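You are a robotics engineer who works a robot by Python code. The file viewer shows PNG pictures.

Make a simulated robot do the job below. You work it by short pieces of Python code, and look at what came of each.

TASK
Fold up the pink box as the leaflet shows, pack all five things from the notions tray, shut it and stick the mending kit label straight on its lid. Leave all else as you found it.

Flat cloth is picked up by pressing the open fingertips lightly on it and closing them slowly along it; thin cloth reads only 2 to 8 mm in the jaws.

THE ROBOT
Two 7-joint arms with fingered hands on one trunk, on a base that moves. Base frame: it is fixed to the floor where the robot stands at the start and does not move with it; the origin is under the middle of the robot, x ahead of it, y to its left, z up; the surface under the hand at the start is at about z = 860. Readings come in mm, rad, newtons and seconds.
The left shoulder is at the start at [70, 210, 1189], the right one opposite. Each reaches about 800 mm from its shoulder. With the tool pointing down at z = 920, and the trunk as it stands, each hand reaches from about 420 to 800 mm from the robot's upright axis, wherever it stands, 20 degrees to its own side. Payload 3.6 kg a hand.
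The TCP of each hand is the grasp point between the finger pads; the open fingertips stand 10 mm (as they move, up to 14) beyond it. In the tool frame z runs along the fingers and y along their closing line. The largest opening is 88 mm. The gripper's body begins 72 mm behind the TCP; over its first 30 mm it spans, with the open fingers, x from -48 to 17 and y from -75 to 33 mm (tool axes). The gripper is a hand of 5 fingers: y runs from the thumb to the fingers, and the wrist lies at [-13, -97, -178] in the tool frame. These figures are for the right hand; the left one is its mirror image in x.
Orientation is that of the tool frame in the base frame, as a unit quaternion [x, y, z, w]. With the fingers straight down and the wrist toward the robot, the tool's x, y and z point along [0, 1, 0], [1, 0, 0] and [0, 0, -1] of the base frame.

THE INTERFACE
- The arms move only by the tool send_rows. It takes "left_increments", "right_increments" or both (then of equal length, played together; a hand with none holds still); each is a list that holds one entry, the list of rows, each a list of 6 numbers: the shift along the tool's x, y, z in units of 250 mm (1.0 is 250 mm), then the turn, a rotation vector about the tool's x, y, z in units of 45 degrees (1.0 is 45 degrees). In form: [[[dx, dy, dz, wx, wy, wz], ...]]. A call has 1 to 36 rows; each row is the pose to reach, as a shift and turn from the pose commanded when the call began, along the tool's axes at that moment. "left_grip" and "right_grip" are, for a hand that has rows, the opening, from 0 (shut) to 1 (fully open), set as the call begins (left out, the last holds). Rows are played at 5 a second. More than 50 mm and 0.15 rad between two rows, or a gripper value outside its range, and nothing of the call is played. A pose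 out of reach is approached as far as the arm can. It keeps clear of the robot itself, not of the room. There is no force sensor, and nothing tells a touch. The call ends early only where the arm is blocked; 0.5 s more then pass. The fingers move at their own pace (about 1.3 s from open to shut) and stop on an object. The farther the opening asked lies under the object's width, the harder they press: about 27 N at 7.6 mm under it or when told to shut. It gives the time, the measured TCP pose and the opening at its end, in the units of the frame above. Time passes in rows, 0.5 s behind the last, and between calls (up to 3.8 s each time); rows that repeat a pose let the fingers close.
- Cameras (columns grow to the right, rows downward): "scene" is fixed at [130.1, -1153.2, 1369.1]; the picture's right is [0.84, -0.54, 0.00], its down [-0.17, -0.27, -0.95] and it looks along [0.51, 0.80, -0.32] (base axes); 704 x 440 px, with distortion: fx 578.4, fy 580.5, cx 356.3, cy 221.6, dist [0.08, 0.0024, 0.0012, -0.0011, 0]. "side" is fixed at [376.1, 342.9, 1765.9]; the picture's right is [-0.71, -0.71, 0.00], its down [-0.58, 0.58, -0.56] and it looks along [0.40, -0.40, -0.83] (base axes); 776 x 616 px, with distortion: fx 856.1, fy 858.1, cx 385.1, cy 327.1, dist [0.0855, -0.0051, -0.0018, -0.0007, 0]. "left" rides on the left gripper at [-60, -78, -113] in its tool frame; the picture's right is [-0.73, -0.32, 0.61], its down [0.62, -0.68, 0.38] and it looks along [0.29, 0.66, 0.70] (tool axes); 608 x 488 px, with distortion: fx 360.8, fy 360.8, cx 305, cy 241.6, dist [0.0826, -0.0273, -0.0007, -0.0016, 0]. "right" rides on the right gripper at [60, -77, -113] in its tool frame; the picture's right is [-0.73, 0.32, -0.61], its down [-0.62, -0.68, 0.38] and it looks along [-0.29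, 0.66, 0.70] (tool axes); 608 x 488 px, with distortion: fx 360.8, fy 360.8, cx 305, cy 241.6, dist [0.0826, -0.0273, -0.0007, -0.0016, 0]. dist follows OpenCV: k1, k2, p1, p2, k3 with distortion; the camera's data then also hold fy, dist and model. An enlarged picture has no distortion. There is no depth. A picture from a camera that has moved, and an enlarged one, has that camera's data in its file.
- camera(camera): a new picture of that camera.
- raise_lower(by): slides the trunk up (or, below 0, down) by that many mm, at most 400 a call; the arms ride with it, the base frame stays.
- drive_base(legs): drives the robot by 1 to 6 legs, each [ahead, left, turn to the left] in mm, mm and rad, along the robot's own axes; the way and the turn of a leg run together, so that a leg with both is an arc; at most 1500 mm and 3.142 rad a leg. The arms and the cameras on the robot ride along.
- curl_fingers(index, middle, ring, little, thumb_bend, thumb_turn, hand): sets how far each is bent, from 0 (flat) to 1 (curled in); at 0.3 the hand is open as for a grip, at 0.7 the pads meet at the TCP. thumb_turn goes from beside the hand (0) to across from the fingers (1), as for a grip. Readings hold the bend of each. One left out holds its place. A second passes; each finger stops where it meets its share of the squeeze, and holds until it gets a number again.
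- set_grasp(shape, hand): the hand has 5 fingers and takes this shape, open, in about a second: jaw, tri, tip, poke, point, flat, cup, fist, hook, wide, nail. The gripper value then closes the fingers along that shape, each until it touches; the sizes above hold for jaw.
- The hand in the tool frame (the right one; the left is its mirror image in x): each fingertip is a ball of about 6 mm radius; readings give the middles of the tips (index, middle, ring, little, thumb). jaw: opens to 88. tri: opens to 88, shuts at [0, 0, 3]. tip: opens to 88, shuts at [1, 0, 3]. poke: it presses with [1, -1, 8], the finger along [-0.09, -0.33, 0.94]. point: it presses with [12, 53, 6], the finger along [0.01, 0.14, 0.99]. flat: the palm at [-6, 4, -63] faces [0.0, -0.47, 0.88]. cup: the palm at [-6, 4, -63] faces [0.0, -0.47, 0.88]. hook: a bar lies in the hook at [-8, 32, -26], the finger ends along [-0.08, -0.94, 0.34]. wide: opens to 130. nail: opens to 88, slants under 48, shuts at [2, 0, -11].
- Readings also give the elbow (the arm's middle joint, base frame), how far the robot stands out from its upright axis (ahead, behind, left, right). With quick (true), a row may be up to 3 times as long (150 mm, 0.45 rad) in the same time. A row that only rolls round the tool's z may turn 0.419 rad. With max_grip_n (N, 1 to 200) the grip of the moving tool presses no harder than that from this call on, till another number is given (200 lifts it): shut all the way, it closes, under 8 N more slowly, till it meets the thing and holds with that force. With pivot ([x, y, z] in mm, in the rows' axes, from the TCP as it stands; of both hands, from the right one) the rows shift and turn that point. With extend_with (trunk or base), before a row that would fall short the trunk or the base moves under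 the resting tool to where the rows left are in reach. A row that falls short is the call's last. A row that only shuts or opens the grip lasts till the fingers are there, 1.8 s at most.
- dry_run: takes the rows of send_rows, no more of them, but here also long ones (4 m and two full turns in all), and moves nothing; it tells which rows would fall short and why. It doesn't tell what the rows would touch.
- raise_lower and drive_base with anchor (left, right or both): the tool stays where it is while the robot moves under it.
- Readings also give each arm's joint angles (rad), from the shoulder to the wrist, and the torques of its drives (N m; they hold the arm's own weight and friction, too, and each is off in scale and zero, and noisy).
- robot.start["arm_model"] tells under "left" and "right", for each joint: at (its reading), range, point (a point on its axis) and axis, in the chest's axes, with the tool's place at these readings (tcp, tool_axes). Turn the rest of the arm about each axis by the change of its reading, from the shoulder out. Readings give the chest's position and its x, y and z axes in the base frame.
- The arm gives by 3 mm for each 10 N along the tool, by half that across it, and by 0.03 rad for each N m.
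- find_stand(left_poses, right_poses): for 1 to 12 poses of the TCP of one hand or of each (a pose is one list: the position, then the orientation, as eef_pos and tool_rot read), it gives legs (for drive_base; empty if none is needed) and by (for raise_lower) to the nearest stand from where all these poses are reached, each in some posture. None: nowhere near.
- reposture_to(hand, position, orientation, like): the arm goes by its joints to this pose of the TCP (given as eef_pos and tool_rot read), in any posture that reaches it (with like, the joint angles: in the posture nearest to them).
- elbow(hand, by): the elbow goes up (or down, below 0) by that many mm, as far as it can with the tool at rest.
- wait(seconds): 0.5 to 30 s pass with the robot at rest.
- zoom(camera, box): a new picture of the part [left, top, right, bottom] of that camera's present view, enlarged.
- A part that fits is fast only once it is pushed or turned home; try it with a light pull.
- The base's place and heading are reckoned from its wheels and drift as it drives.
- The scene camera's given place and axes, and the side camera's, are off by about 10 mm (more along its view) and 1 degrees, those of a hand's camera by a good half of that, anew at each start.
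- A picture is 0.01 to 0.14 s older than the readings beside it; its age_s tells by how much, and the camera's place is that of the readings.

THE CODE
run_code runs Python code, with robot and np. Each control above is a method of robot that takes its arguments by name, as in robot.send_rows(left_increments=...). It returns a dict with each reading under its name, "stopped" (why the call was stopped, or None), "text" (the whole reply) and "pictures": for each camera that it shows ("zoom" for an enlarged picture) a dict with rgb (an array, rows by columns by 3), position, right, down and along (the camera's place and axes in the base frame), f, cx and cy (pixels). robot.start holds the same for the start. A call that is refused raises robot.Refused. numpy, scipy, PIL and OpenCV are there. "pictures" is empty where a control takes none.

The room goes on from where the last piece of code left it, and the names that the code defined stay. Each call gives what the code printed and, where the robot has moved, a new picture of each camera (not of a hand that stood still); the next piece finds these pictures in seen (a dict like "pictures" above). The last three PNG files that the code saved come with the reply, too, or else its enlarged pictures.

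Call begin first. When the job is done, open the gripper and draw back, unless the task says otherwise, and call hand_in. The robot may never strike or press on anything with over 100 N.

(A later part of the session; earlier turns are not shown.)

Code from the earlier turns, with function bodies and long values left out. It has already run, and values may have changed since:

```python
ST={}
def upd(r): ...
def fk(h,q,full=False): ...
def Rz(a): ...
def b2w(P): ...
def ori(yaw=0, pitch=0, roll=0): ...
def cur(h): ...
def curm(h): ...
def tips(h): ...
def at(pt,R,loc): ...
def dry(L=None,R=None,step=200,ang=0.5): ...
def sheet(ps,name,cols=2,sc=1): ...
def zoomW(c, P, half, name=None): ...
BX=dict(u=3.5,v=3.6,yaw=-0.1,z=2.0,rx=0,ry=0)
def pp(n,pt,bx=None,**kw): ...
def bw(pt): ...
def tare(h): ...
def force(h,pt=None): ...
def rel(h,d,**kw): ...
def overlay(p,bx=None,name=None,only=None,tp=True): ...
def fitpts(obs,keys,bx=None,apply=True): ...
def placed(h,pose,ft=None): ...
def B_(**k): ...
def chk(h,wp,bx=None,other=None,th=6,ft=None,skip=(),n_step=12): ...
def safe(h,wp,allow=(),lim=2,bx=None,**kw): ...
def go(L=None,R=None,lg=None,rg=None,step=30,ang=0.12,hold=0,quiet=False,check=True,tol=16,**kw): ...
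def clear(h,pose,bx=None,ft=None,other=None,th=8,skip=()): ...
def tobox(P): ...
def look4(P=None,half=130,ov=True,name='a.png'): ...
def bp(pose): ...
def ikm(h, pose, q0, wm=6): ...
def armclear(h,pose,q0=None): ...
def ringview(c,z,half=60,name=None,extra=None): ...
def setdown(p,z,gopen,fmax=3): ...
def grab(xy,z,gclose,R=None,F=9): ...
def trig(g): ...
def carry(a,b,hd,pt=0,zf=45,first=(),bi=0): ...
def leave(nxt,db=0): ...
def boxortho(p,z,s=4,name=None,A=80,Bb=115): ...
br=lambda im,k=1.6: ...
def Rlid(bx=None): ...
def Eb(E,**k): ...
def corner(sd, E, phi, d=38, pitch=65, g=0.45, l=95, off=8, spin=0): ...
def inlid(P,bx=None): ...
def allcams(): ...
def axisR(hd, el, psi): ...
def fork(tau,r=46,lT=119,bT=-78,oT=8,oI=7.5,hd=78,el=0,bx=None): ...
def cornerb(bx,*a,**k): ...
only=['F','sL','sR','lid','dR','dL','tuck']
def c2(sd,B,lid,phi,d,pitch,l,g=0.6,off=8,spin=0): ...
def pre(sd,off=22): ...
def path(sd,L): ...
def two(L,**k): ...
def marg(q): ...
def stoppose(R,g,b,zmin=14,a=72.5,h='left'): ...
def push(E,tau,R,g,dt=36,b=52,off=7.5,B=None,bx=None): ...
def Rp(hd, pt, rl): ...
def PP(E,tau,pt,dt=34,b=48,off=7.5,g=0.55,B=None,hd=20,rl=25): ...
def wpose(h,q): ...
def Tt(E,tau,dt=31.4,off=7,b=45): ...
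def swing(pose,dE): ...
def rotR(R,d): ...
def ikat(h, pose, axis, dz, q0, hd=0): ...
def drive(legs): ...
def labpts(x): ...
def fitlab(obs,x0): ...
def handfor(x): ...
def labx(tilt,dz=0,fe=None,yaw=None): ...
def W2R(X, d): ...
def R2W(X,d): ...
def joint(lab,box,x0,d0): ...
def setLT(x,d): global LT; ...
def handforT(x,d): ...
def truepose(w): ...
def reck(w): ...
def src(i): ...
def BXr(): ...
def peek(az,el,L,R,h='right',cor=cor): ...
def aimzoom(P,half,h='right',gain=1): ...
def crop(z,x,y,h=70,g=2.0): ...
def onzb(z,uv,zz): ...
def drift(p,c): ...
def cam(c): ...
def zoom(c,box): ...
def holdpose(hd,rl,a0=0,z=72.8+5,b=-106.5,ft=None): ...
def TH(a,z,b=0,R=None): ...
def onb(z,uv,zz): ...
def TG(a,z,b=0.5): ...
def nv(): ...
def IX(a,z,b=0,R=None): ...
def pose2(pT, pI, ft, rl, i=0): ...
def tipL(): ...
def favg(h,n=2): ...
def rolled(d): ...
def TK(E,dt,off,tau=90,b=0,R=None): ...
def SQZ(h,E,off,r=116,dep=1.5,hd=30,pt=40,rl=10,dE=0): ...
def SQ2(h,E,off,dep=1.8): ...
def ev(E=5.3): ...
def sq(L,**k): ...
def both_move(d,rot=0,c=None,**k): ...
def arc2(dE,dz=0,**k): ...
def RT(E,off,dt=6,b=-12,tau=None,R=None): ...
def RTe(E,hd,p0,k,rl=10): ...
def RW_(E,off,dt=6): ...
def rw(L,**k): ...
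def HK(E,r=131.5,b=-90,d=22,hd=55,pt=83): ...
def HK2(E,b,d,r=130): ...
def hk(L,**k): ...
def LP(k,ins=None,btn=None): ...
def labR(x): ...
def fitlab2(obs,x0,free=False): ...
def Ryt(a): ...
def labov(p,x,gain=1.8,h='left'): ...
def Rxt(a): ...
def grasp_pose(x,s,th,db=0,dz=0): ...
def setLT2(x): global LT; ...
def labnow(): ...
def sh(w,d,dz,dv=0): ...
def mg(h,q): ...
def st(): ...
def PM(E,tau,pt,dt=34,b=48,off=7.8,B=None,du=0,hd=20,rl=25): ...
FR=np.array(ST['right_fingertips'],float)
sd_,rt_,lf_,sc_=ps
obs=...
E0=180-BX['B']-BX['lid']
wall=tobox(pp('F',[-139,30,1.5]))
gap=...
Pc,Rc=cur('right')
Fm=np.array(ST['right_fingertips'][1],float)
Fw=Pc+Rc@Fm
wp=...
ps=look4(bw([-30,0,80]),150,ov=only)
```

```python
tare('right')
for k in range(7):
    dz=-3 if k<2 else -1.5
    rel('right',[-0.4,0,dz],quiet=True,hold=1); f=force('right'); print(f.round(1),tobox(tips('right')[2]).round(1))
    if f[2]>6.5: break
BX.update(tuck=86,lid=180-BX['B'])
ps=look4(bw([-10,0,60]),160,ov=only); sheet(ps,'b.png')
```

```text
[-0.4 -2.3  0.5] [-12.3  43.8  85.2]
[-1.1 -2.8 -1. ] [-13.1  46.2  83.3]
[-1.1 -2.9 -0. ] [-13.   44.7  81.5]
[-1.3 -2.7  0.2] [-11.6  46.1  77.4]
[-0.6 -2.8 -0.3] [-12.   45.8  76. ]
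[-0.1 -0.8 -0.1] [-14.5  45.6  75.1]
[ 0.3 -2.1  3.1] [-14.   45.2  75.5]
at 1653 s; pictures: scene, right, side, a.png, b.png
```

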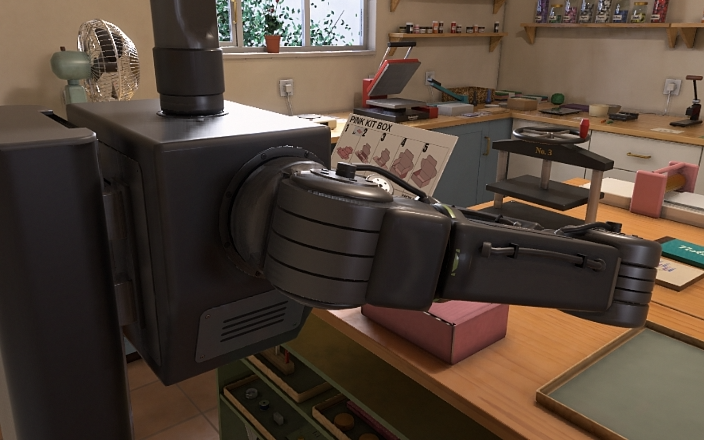

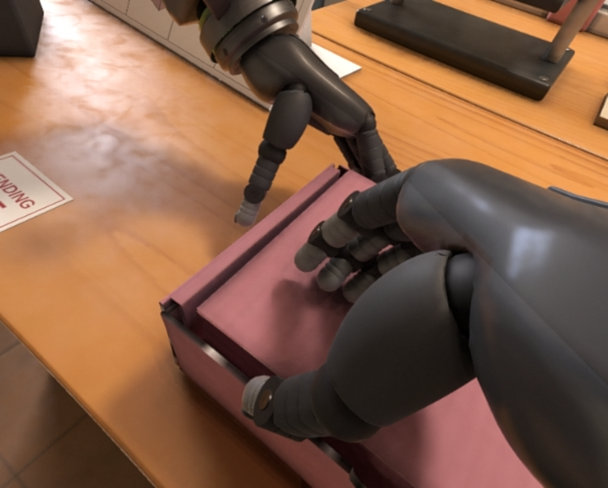

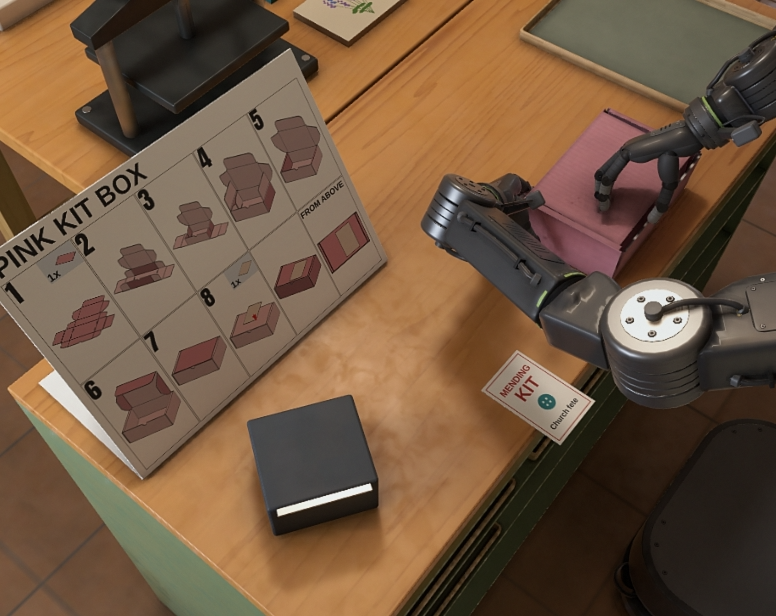

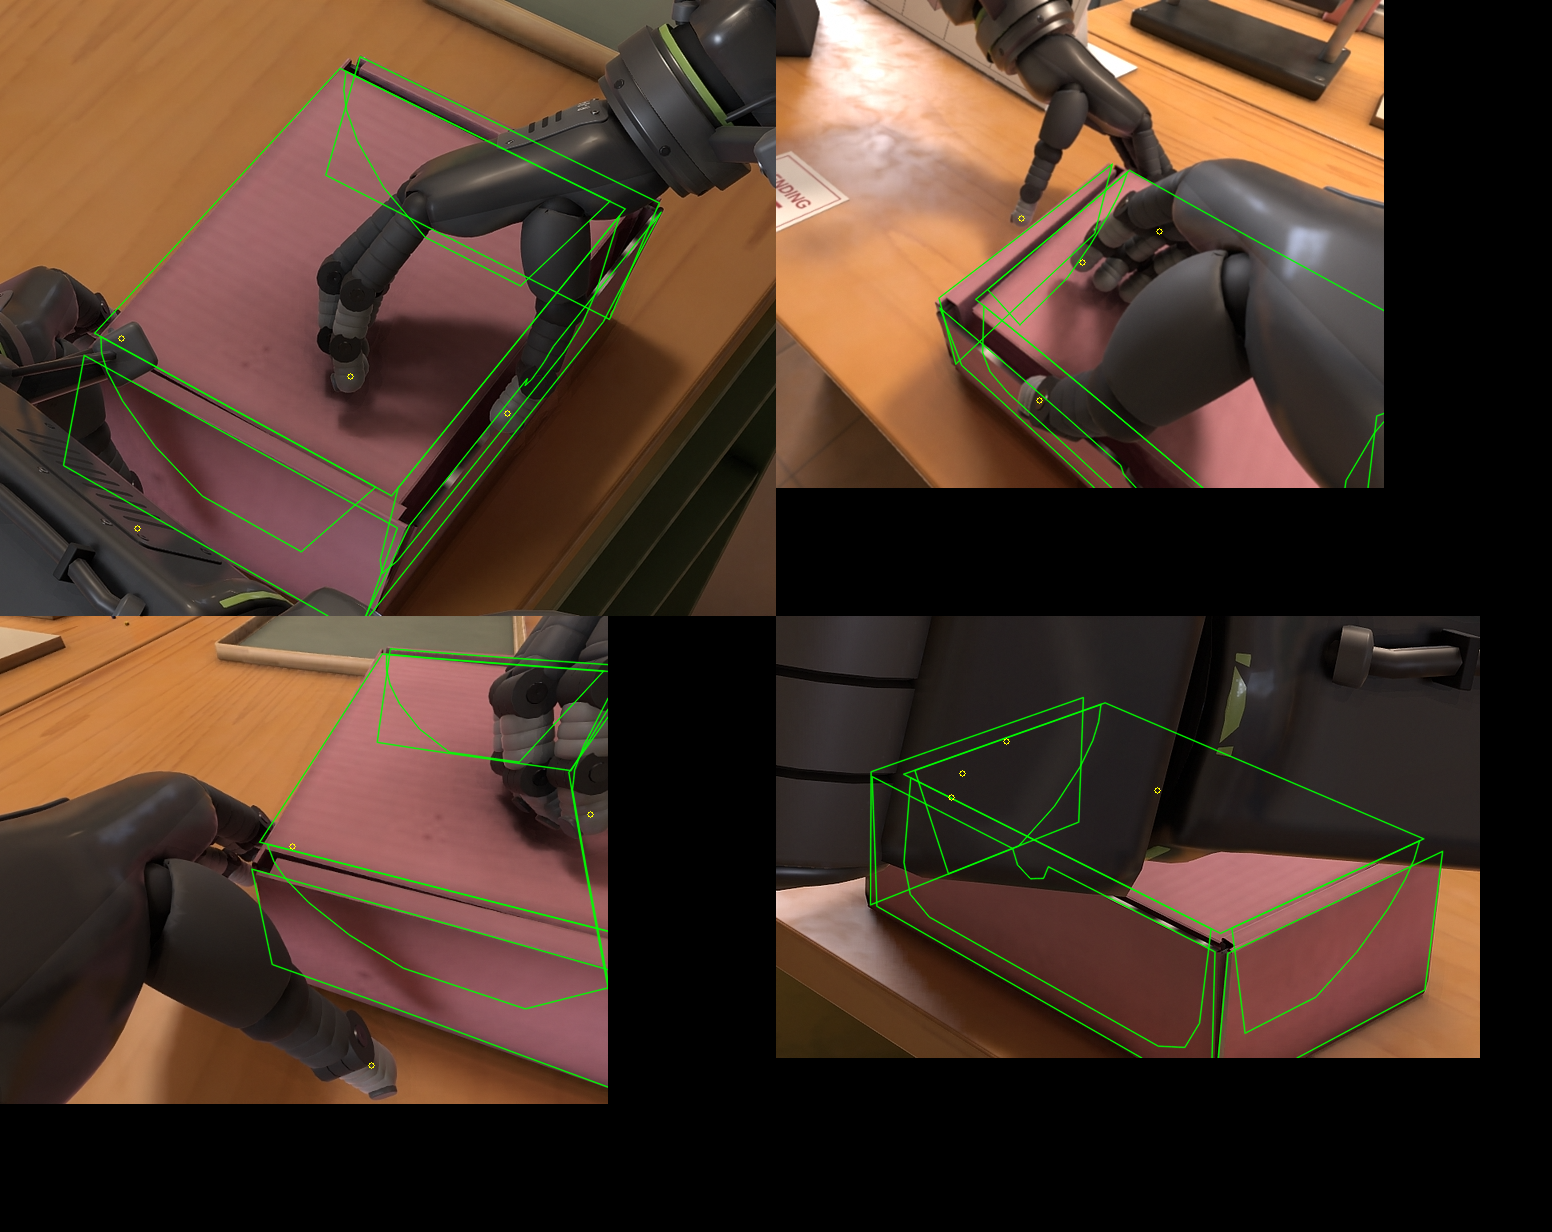

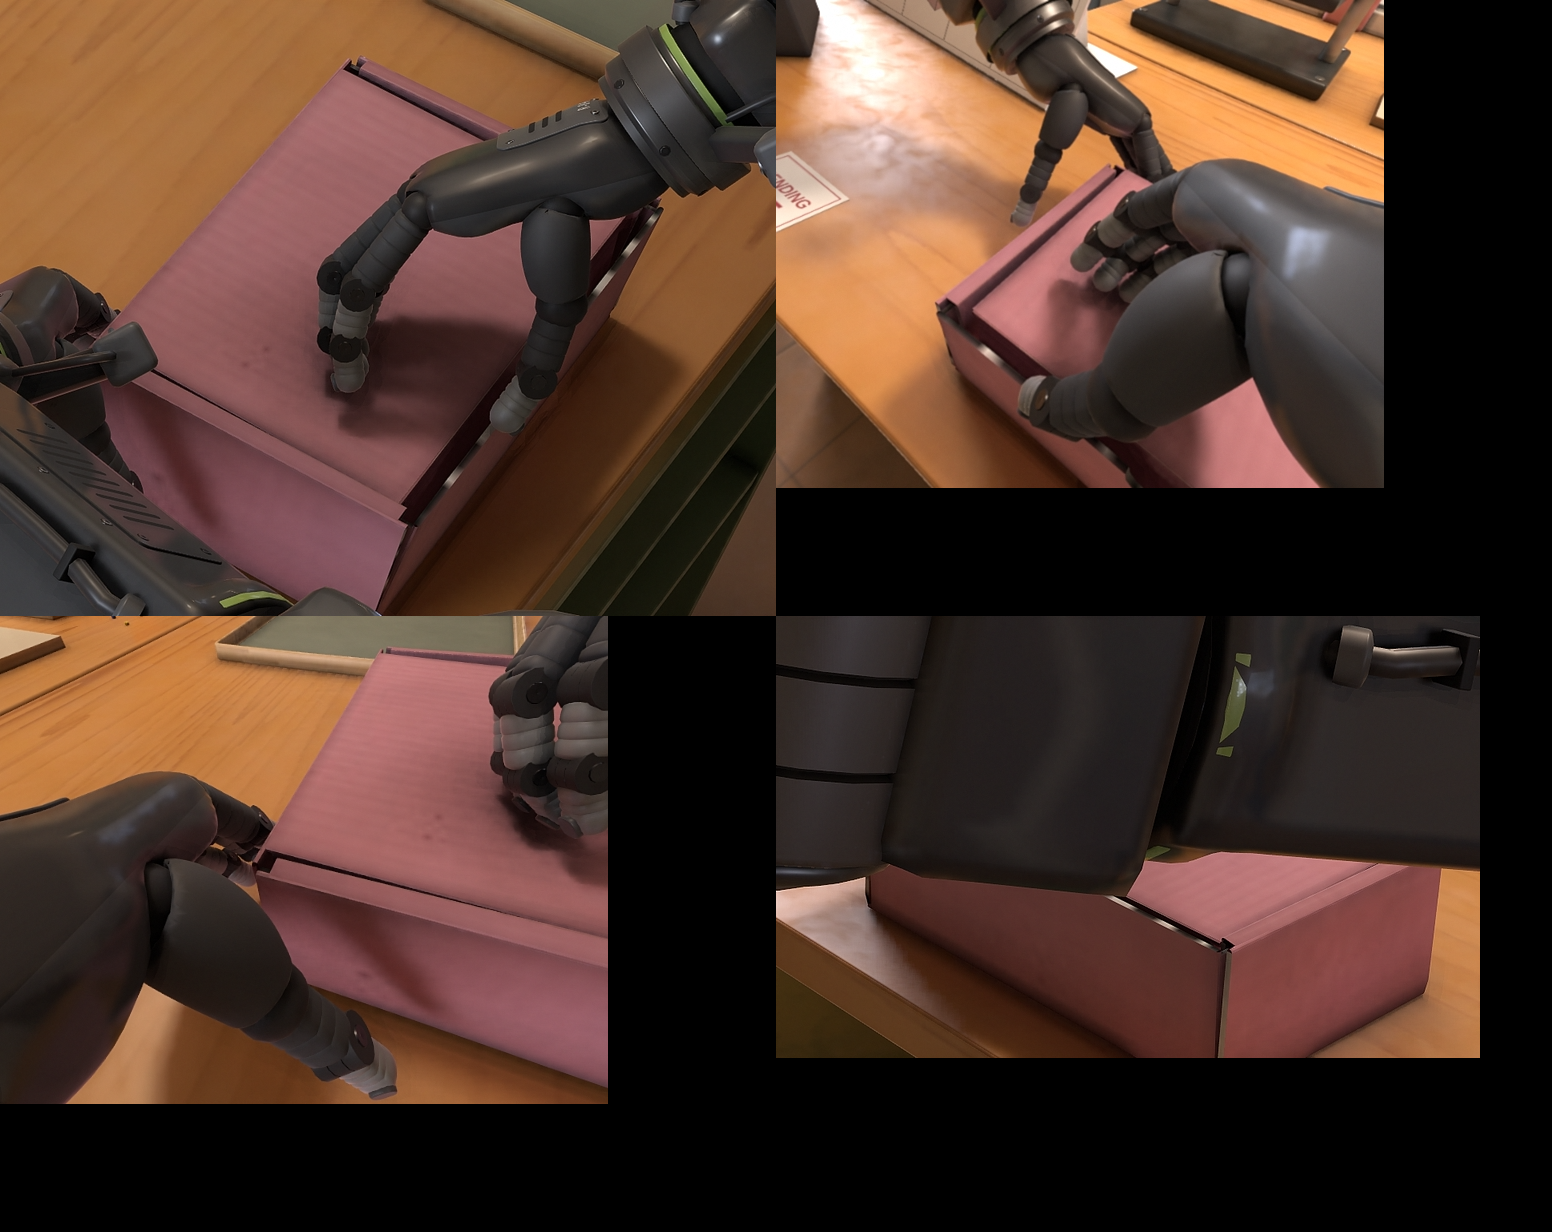

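```python
rel('right',[0,0,-0.8],quiet=True,hold=1); print(force('right').round(1),tobox(tips('right')[2]).round(1))
upd(robot.wait(seconds=20.0))
rel('right',[0,0,8],quiet=True,hold=1); rel('right',[-10,-20,50],quiet=True,hold=1)
upd(robot.wait(seconds=3.0))
ps=look4(bw([-10,0,60]),160,ov=only); sheet(ps,'b.png')
```

```text
[ 1.  -0.9  3. ] [-13.8  45.1  75.9]
at 1678 s; pictures: scene, right, side, a.png, b.png
```

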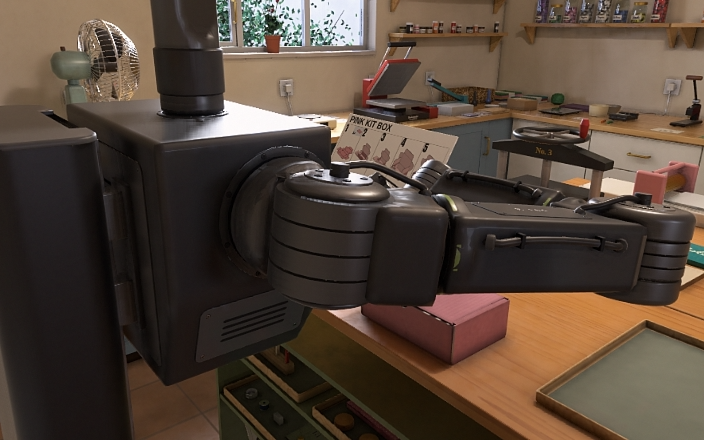

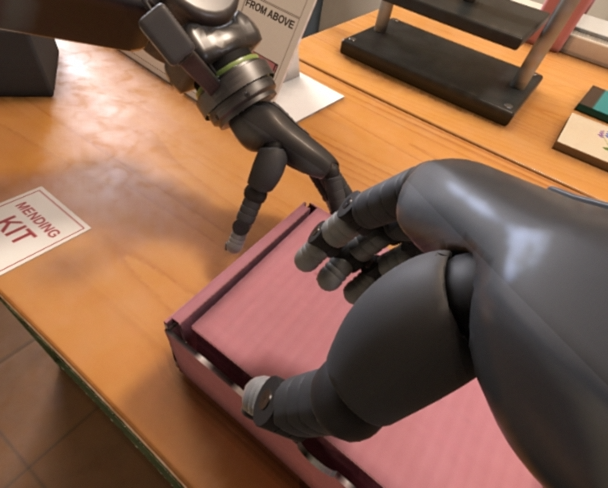

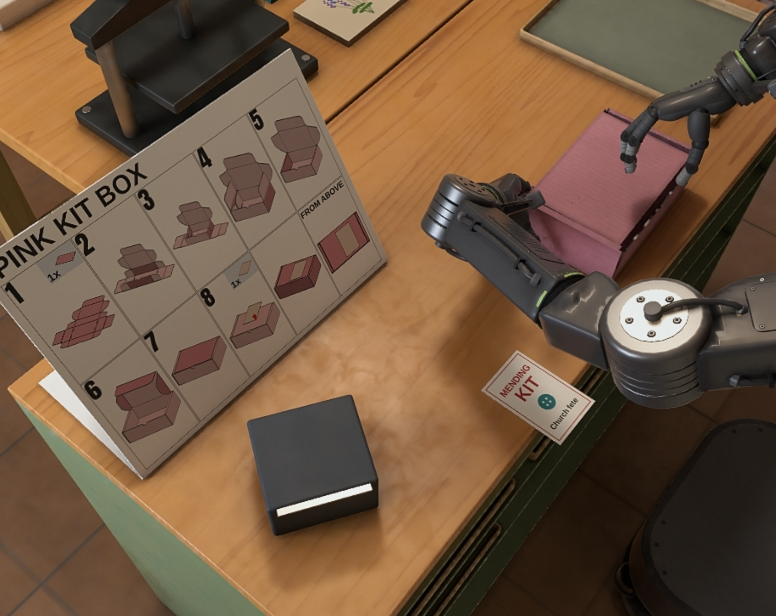

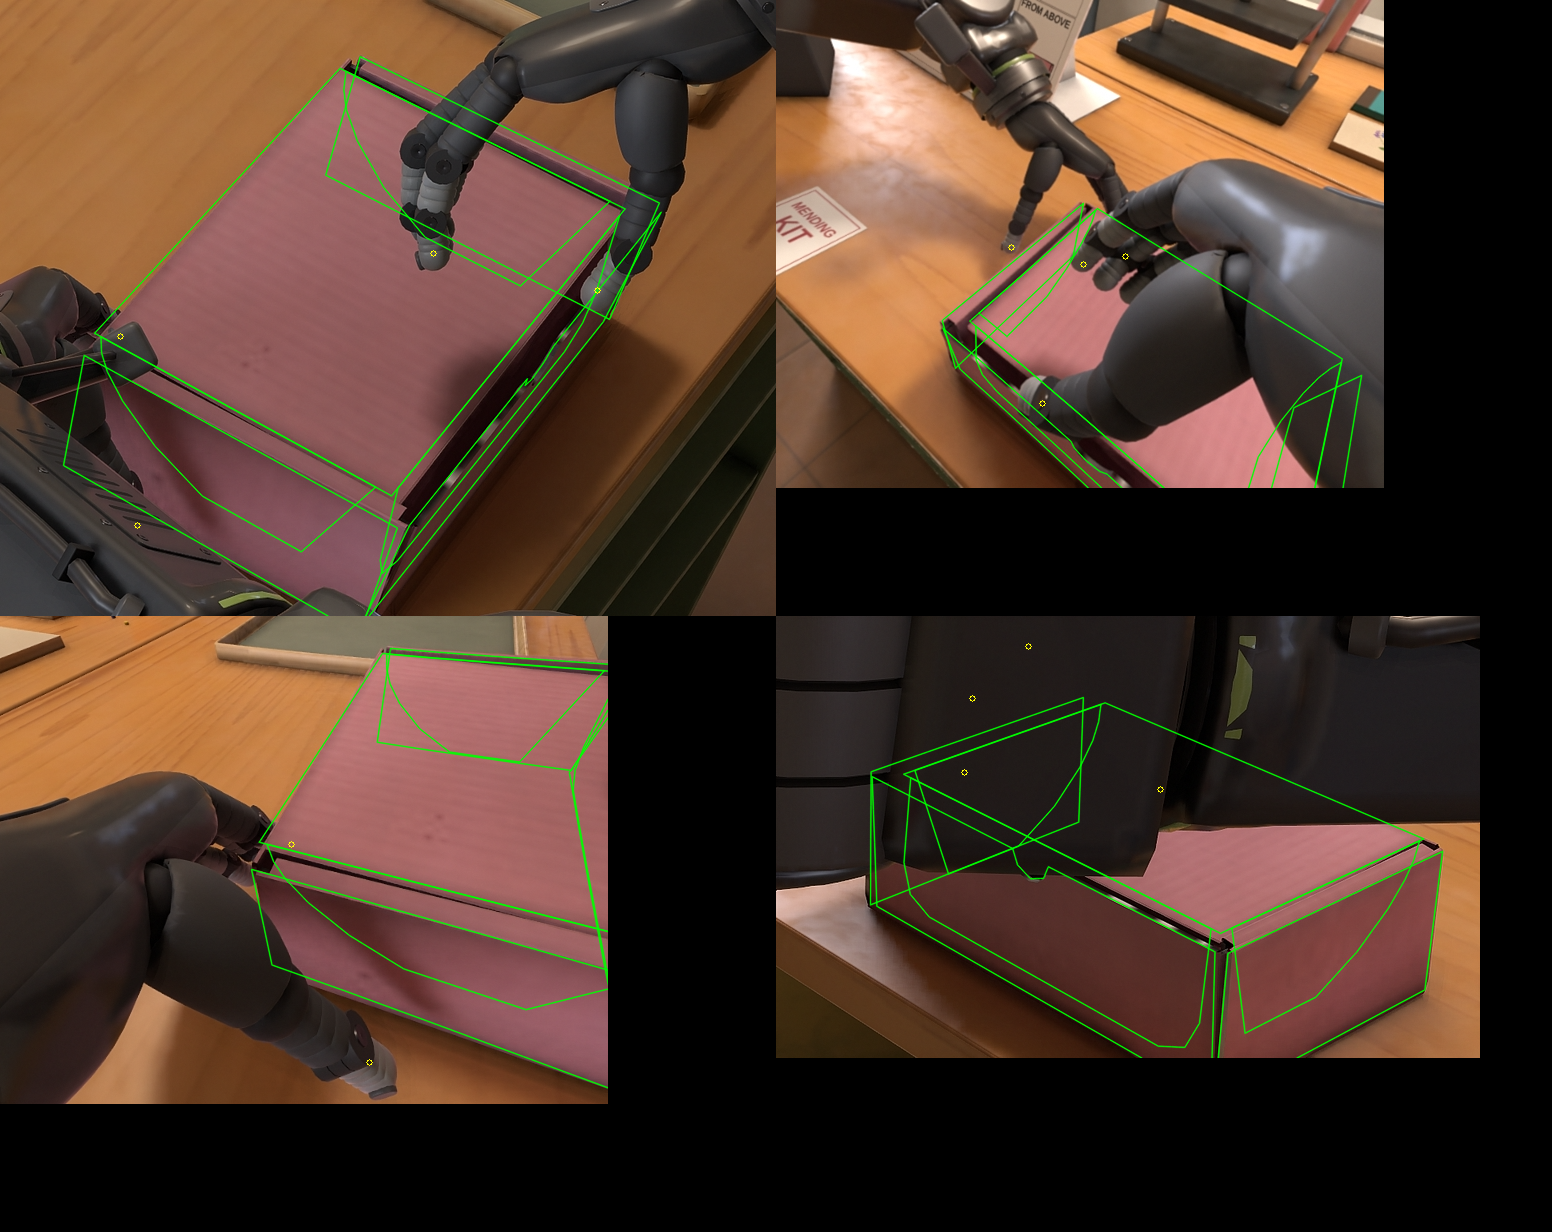

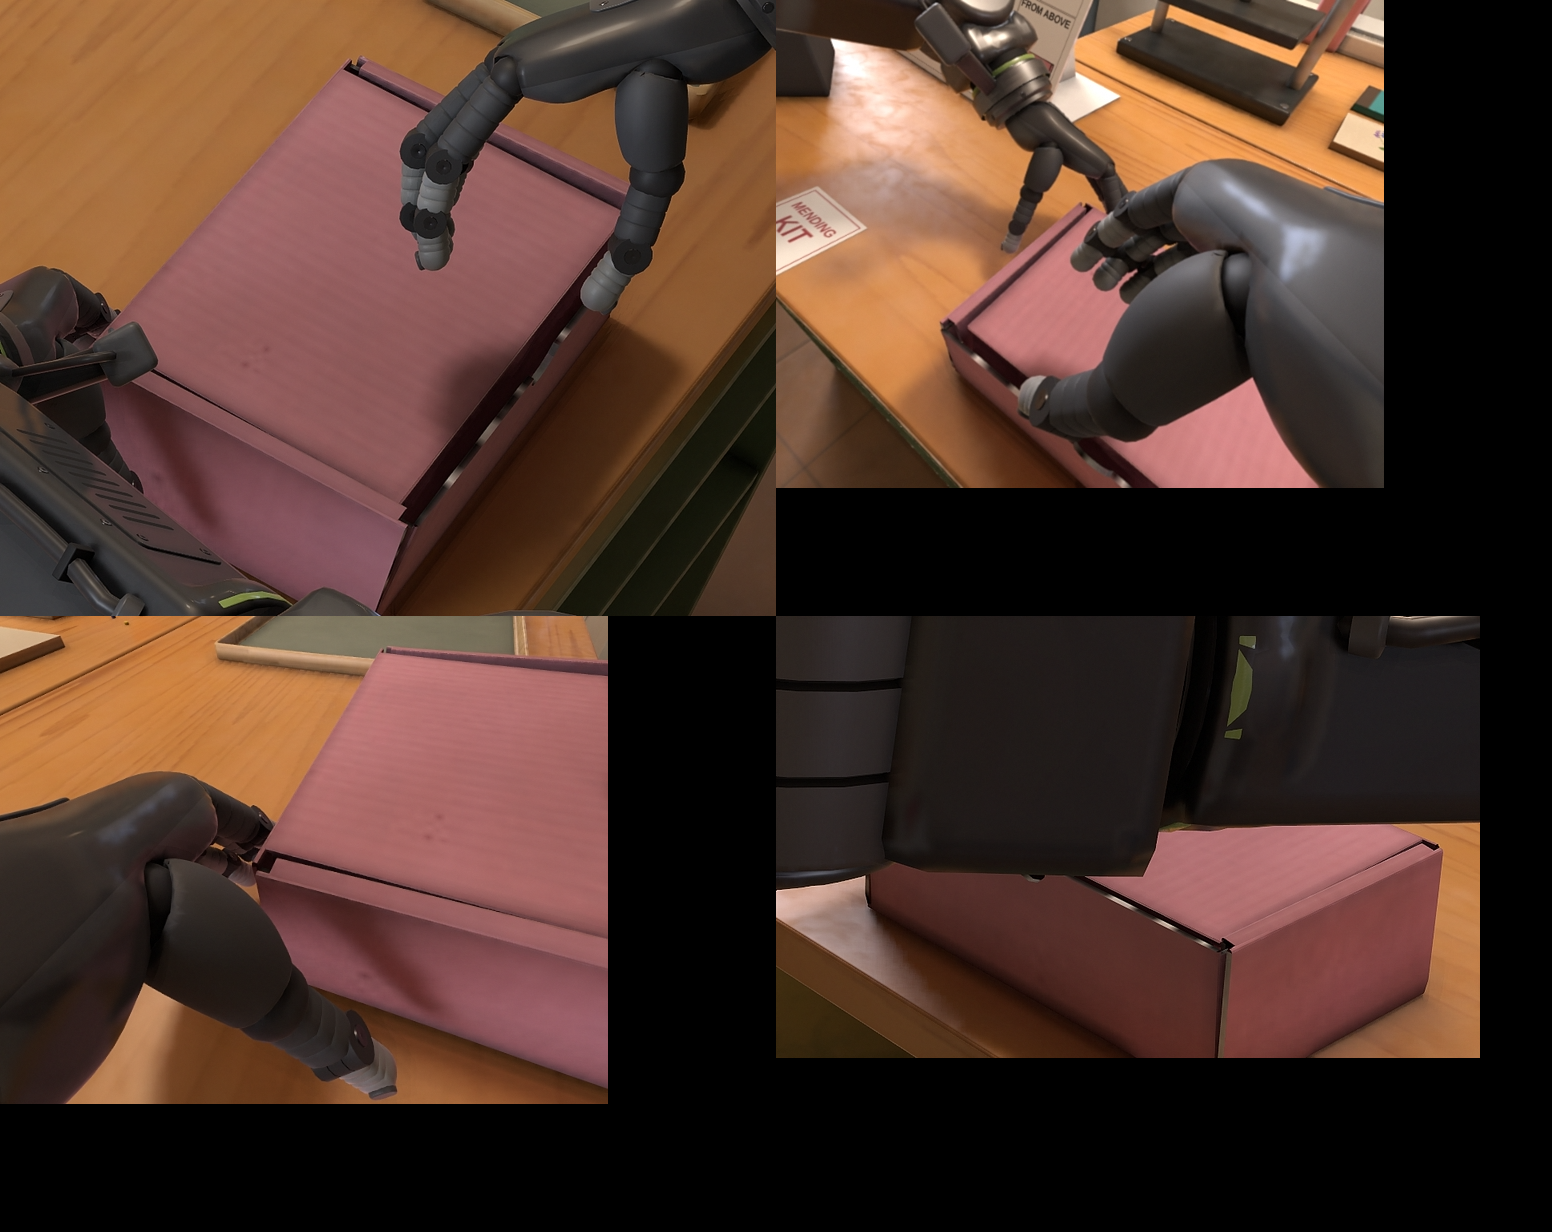

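```python
sd_,rt_,lf_,sc_=ps
obs=[(sd_,'F',(-139,105),(412,526)),(sd_,'F',(-139,-105),(661,208)),(sd_,'sR',(71,-177.5),(363,58)),(sd_,'lid',(139.5,-97),(344,69)),(sd_,'sL',(-71,177.5),(404,527)),(sd_,'lid',(275,80),(422,477)),
(rt_,'F',(-139,105),(942-776,329)),(rt_,'sL',(71,177.5),(1083-776,204)),(rt_,'lid',(275,97),(967-776,328)),(rt_,'lid',(139.5,97),(1095-776,210)),
(lf_,'sL',(71,177.5),(259,871-616)),(lf_,'lid',(139.5,97),(266,845-616)),(lf_,'lid',(139.5,-97),(381,654-616)),
(sc_,'sR',(-71,-177.5),(1231-776,952-616)),(sc_,'sL',(-71,108),(870-776,906-616)),(sc_,'sR',(71,-108),(1426-776,991-616)),(sc_,'sR',(71,-177.5),(1442-776,851-616)),(sc_,'lid',(139.5,-97),(1420-776,840-616))]
fitpts(obs,['u','v','yaw','B','F','lid'])
print(tobox(tips('left')).round(1))
q=np.array(ST['right_joint angles'])
for hd,pt,rl in ((10,30,0),(10,30,10),(18,25,15),(0,35,0),(20,35,10)):
    w=at(bw([-86,55,0])+[0,0,58],Rp(hd,pt,rl),FR[4]); qq,e=ikm('right',w,q); P,R,pts,axs=fk('right',qq,True)
    print(hd,pt,rl,np.round(qq,2),round(e,1),mg('right',qq),b2w(pts[5]).round(),tobox(w[0]+FR[:4]@w[1].T)[:,2].round(),clear('right',w,ft=FR,th=8,other=placed('left',curm('left'))))
Pc,Rc=cur('left')
for dz in (0,12,22): print(clear('left',(Pc+[0,0,dz],Rc),th=8))
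```

```text
{'u': -62.2, 'v': -70.6, 'yaw': 0.4, 'B': 87.4, 'F': 87.2, 'lid': 94.1} res mm [1.0, 0.4, 1.3, 0.3, 0.5, 1.1, 0.9, 1.0, 0.2, 0.1, 0.9, 0.6, 2.5, 1.1, 0.7, 1.0, 0.1, 0.6]
[[ 79.8  60.8  35.9]
 [ 88.8  65.7  24.7]
 [ 99.   74.7  20.2]
 [113.6  89.   25.5]
 [ 21.4 140.7  33.1]]
10 30 0 [ 1.9 -0.4 -2.4  1.9  0.6 -1.4  2.6] 5.2 0.0 [-287.  -58.  185.] [ 87.  89.  90. 100.] ['thumb-F 5']
10 30 10 [ 0.1 -0.1 -1.   2.  -0.6 -1.1  0.8] 0.0 0.27 [-284.  -85.  176.] [88. 87. 87. 94.] ['thumb-F 5']
18 25 15 [ 0.5  0.2 -1.1  2.  -0.2 -1.2  1. ] 0.0 0.24 [-256. -114.  185.] [84. 82. 80. 87.] ['thumb-F 5', 'idx-lid 7', 'mid-lid 5', 'ring-lid 3']
0 35 0 [ 2.  -0.4 -2.3  1.9  0.7 -1.4  2.6] 33.1 0.0 [-280.  -49.  195.] [ 91.  93.  94. 104.] ['thumb-F 5']
20 35 10 [ 0.3  0.1 -1.1  2.  -0.4 -1.   0.9] 0.0 0.39 [-279. -111.  163.] [92. 92. 91. 99.] ['thumb-F 5']
['idx-B -0']
['idx-B -1']
['idx-B -1', 'idx-lid 4']
at 1678 s; pictures: none, as the robot has not moved
```

```python
Pc,Rc=cur('left')
safe('left',[(Pc+[14,8,5],Rc),(Pc+[16,45,50],Rc),(Pc+[-40,110,110],Rc),(np.array([-130,200,150.]),ori(-80,0,-10))],step=20,lim=-1)
Pc,Rc=cur('right')
safe('right',[(Pc+[0,-80,40],Rc),(np.array([-60,-270,200.]),Rp(30,15,15))],step=30)
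za=zoom('side',[215,195,395,345]); zb=zoom('side',[295,190,395,280]); zc=zoomW('side',bw([0,0,60]),160)
sheet([br(za['rgb'],1.6),br(zb['rgb'],1.6),overlay(zc,only=['F','lid','sL','sR']),zoomW('scene',bw([0,0,60]),160)],'a.png')
```

```text
left P [-128.   200.9  149.6] err [ 2.   0.9 -0.4] rerr [-0.1 -0.3 -0.3] w 87.4 q [1.23, 1.37, -1.24, 1.68, 2.15, -1.4, -1.07] elb [-388.6  369.2  323.8]
right P [ -60.1 -270.2  201. ] err [-0.1 -0.2  1. ] rerr [-0.1  0.3 -0.1] w 48.6 q [1.57, 1.12, -1.61, 2.11, 1.3, -0.61, 0.62] elb [-339.6 -609.9  350.1]
at 1685 s; pictures: scene, right, left, side, a.png
```

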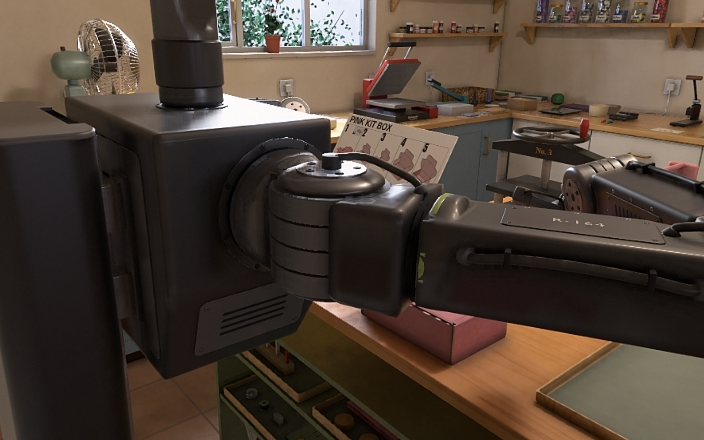

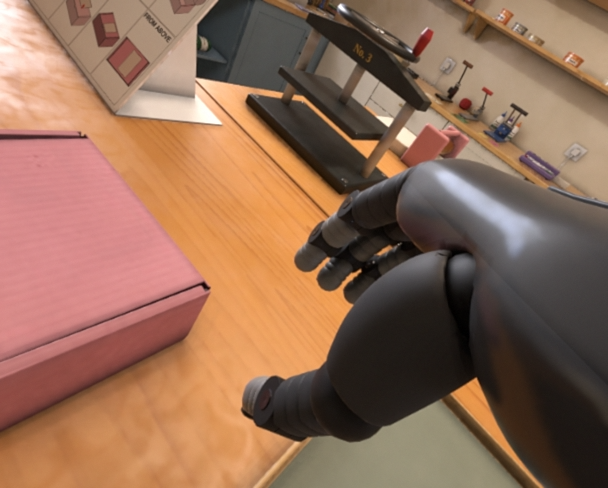

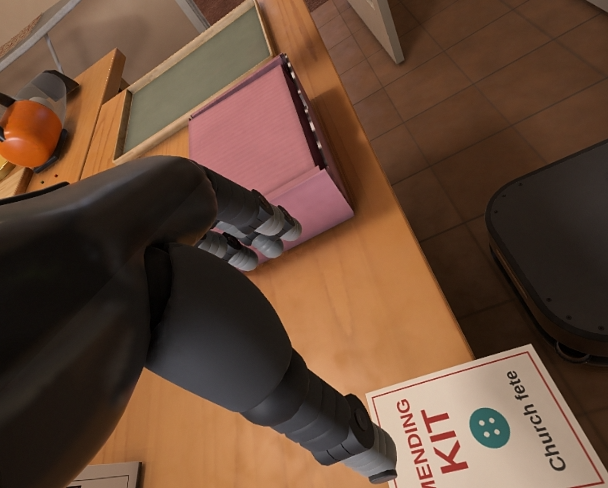

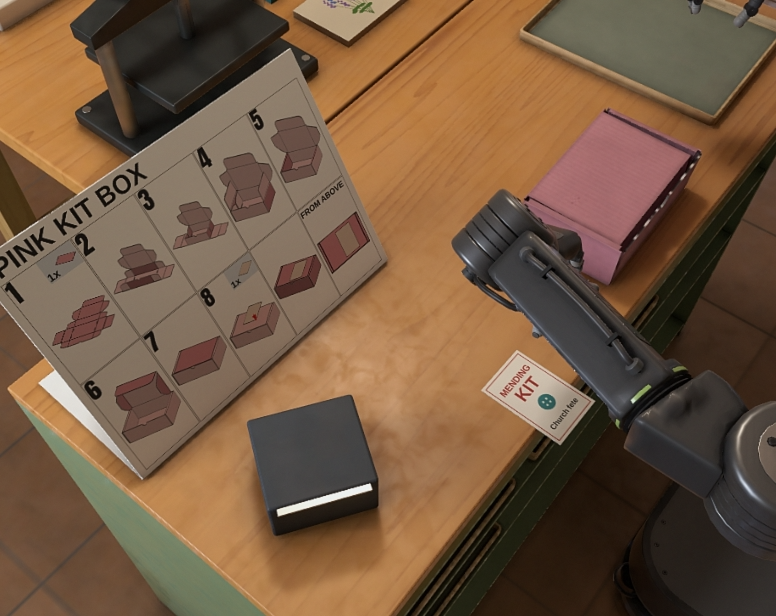

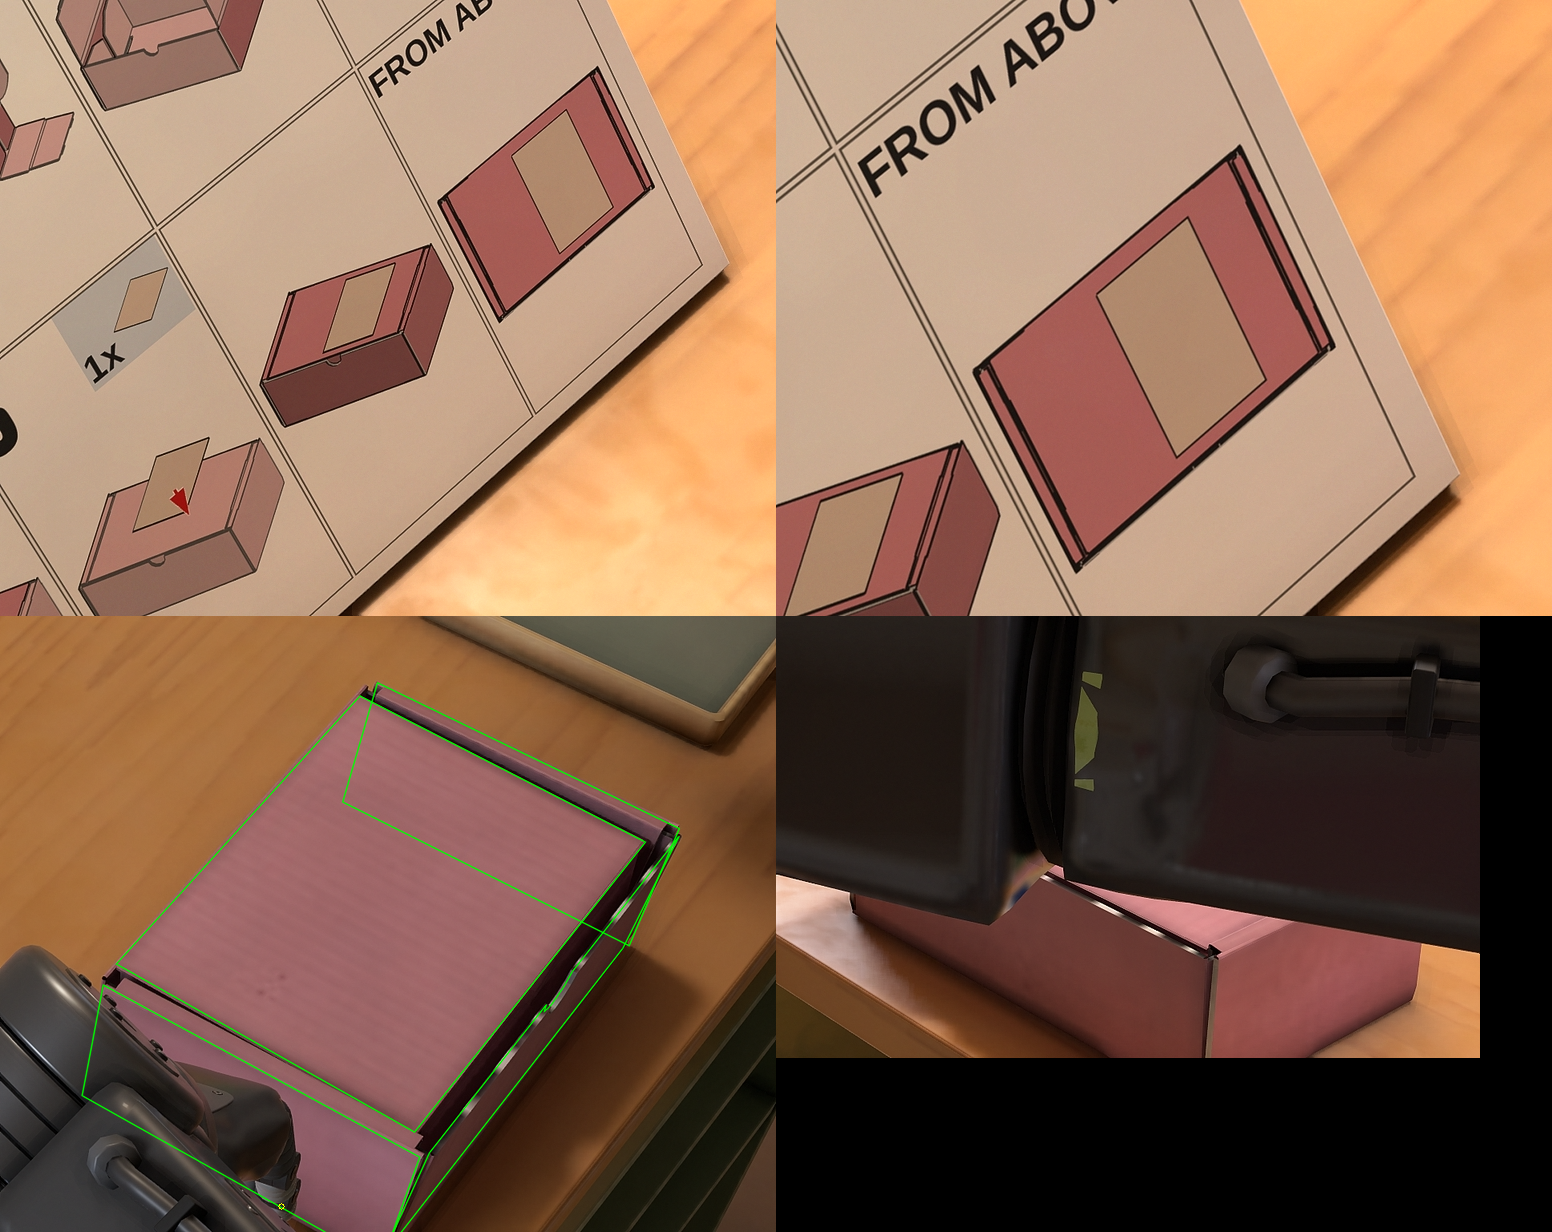

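```python
FL=np.array(ST['left_fingertips'],float); FR=np.array(ST['right_fingertips'],float)
def LS(a,z=54,b=58): return at(bw([a,b,0])+[0,0,z],ori(-50,0,-38),FL[0])
def RS(a,z=56,b=58): return at(bw([a,b,0])+[0,0,z],Rp(20,33,10),FR[4])
Pc,Rc=cur('left')
wl=[(LS(100)[0]+[-15,80,80],LS(100)[1]),(LS(100)[0]+[0,35,35],LS(100)[1]),LS(98),LS(88)]
wr=[(RS(-95)[0]+[0,-110,80],Rp(25,25,12)),(RS(-98)[0]+[0,0,45],RS(-98)[1]),RS(-98),RS(-88)]
print(chk('left',wl,None),chk('right',wr,None,other=placed('left',LS(88))))
tl=dry(L=wl,step=60,ang=0.2).split('\n')[0]; tr=dry(R=wr,step=60,ang=0.2).split('\n')[0]; print(tl,tr)
if 'every row' in tl and 'every row' in tr:
    safe('left',wl,step=20,hold=1); safe('right',wr,step=20,hold=1)
print(tobox(tips('left')[0]).round(1),tobox(tips('right')).round(1))
ps=look4(bw([0,30,60]),150,ov=['F','lid','sL','sR'])
```

```text
{} {}
every row is in reach every row is in reach
left P [-3.2 26.7 52.7] err [-1.5 -1.9 -0.1] rerr [0.2 0.  0.1] w 87.4 q [1.15, 0.72, -1.38, 1.06, 2.26, -1.14, -0.6] elb [-248.8  249.6  258. ]
right P [-128.1   -6.1   75.4] err [-0.8 -1.4  0. ] rerr [-0.   0.2  0.1] w 48.6 q [0.98, 0.25, -1.7, 2.01, -0.28, -1.29, 1.62] elb [-241.9 -396.7  182.9]
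[86.7 56.7 53.9] [[-42.9  79.3  89.3]
 [-37.   67.   87.7]
 [-30.9  53.7  89.4]
 [-29.   37.6  95.7]
 [-88.9  56.6  55.6]]
at 1693 s; pictures: scene, right, left, side, a.png
```

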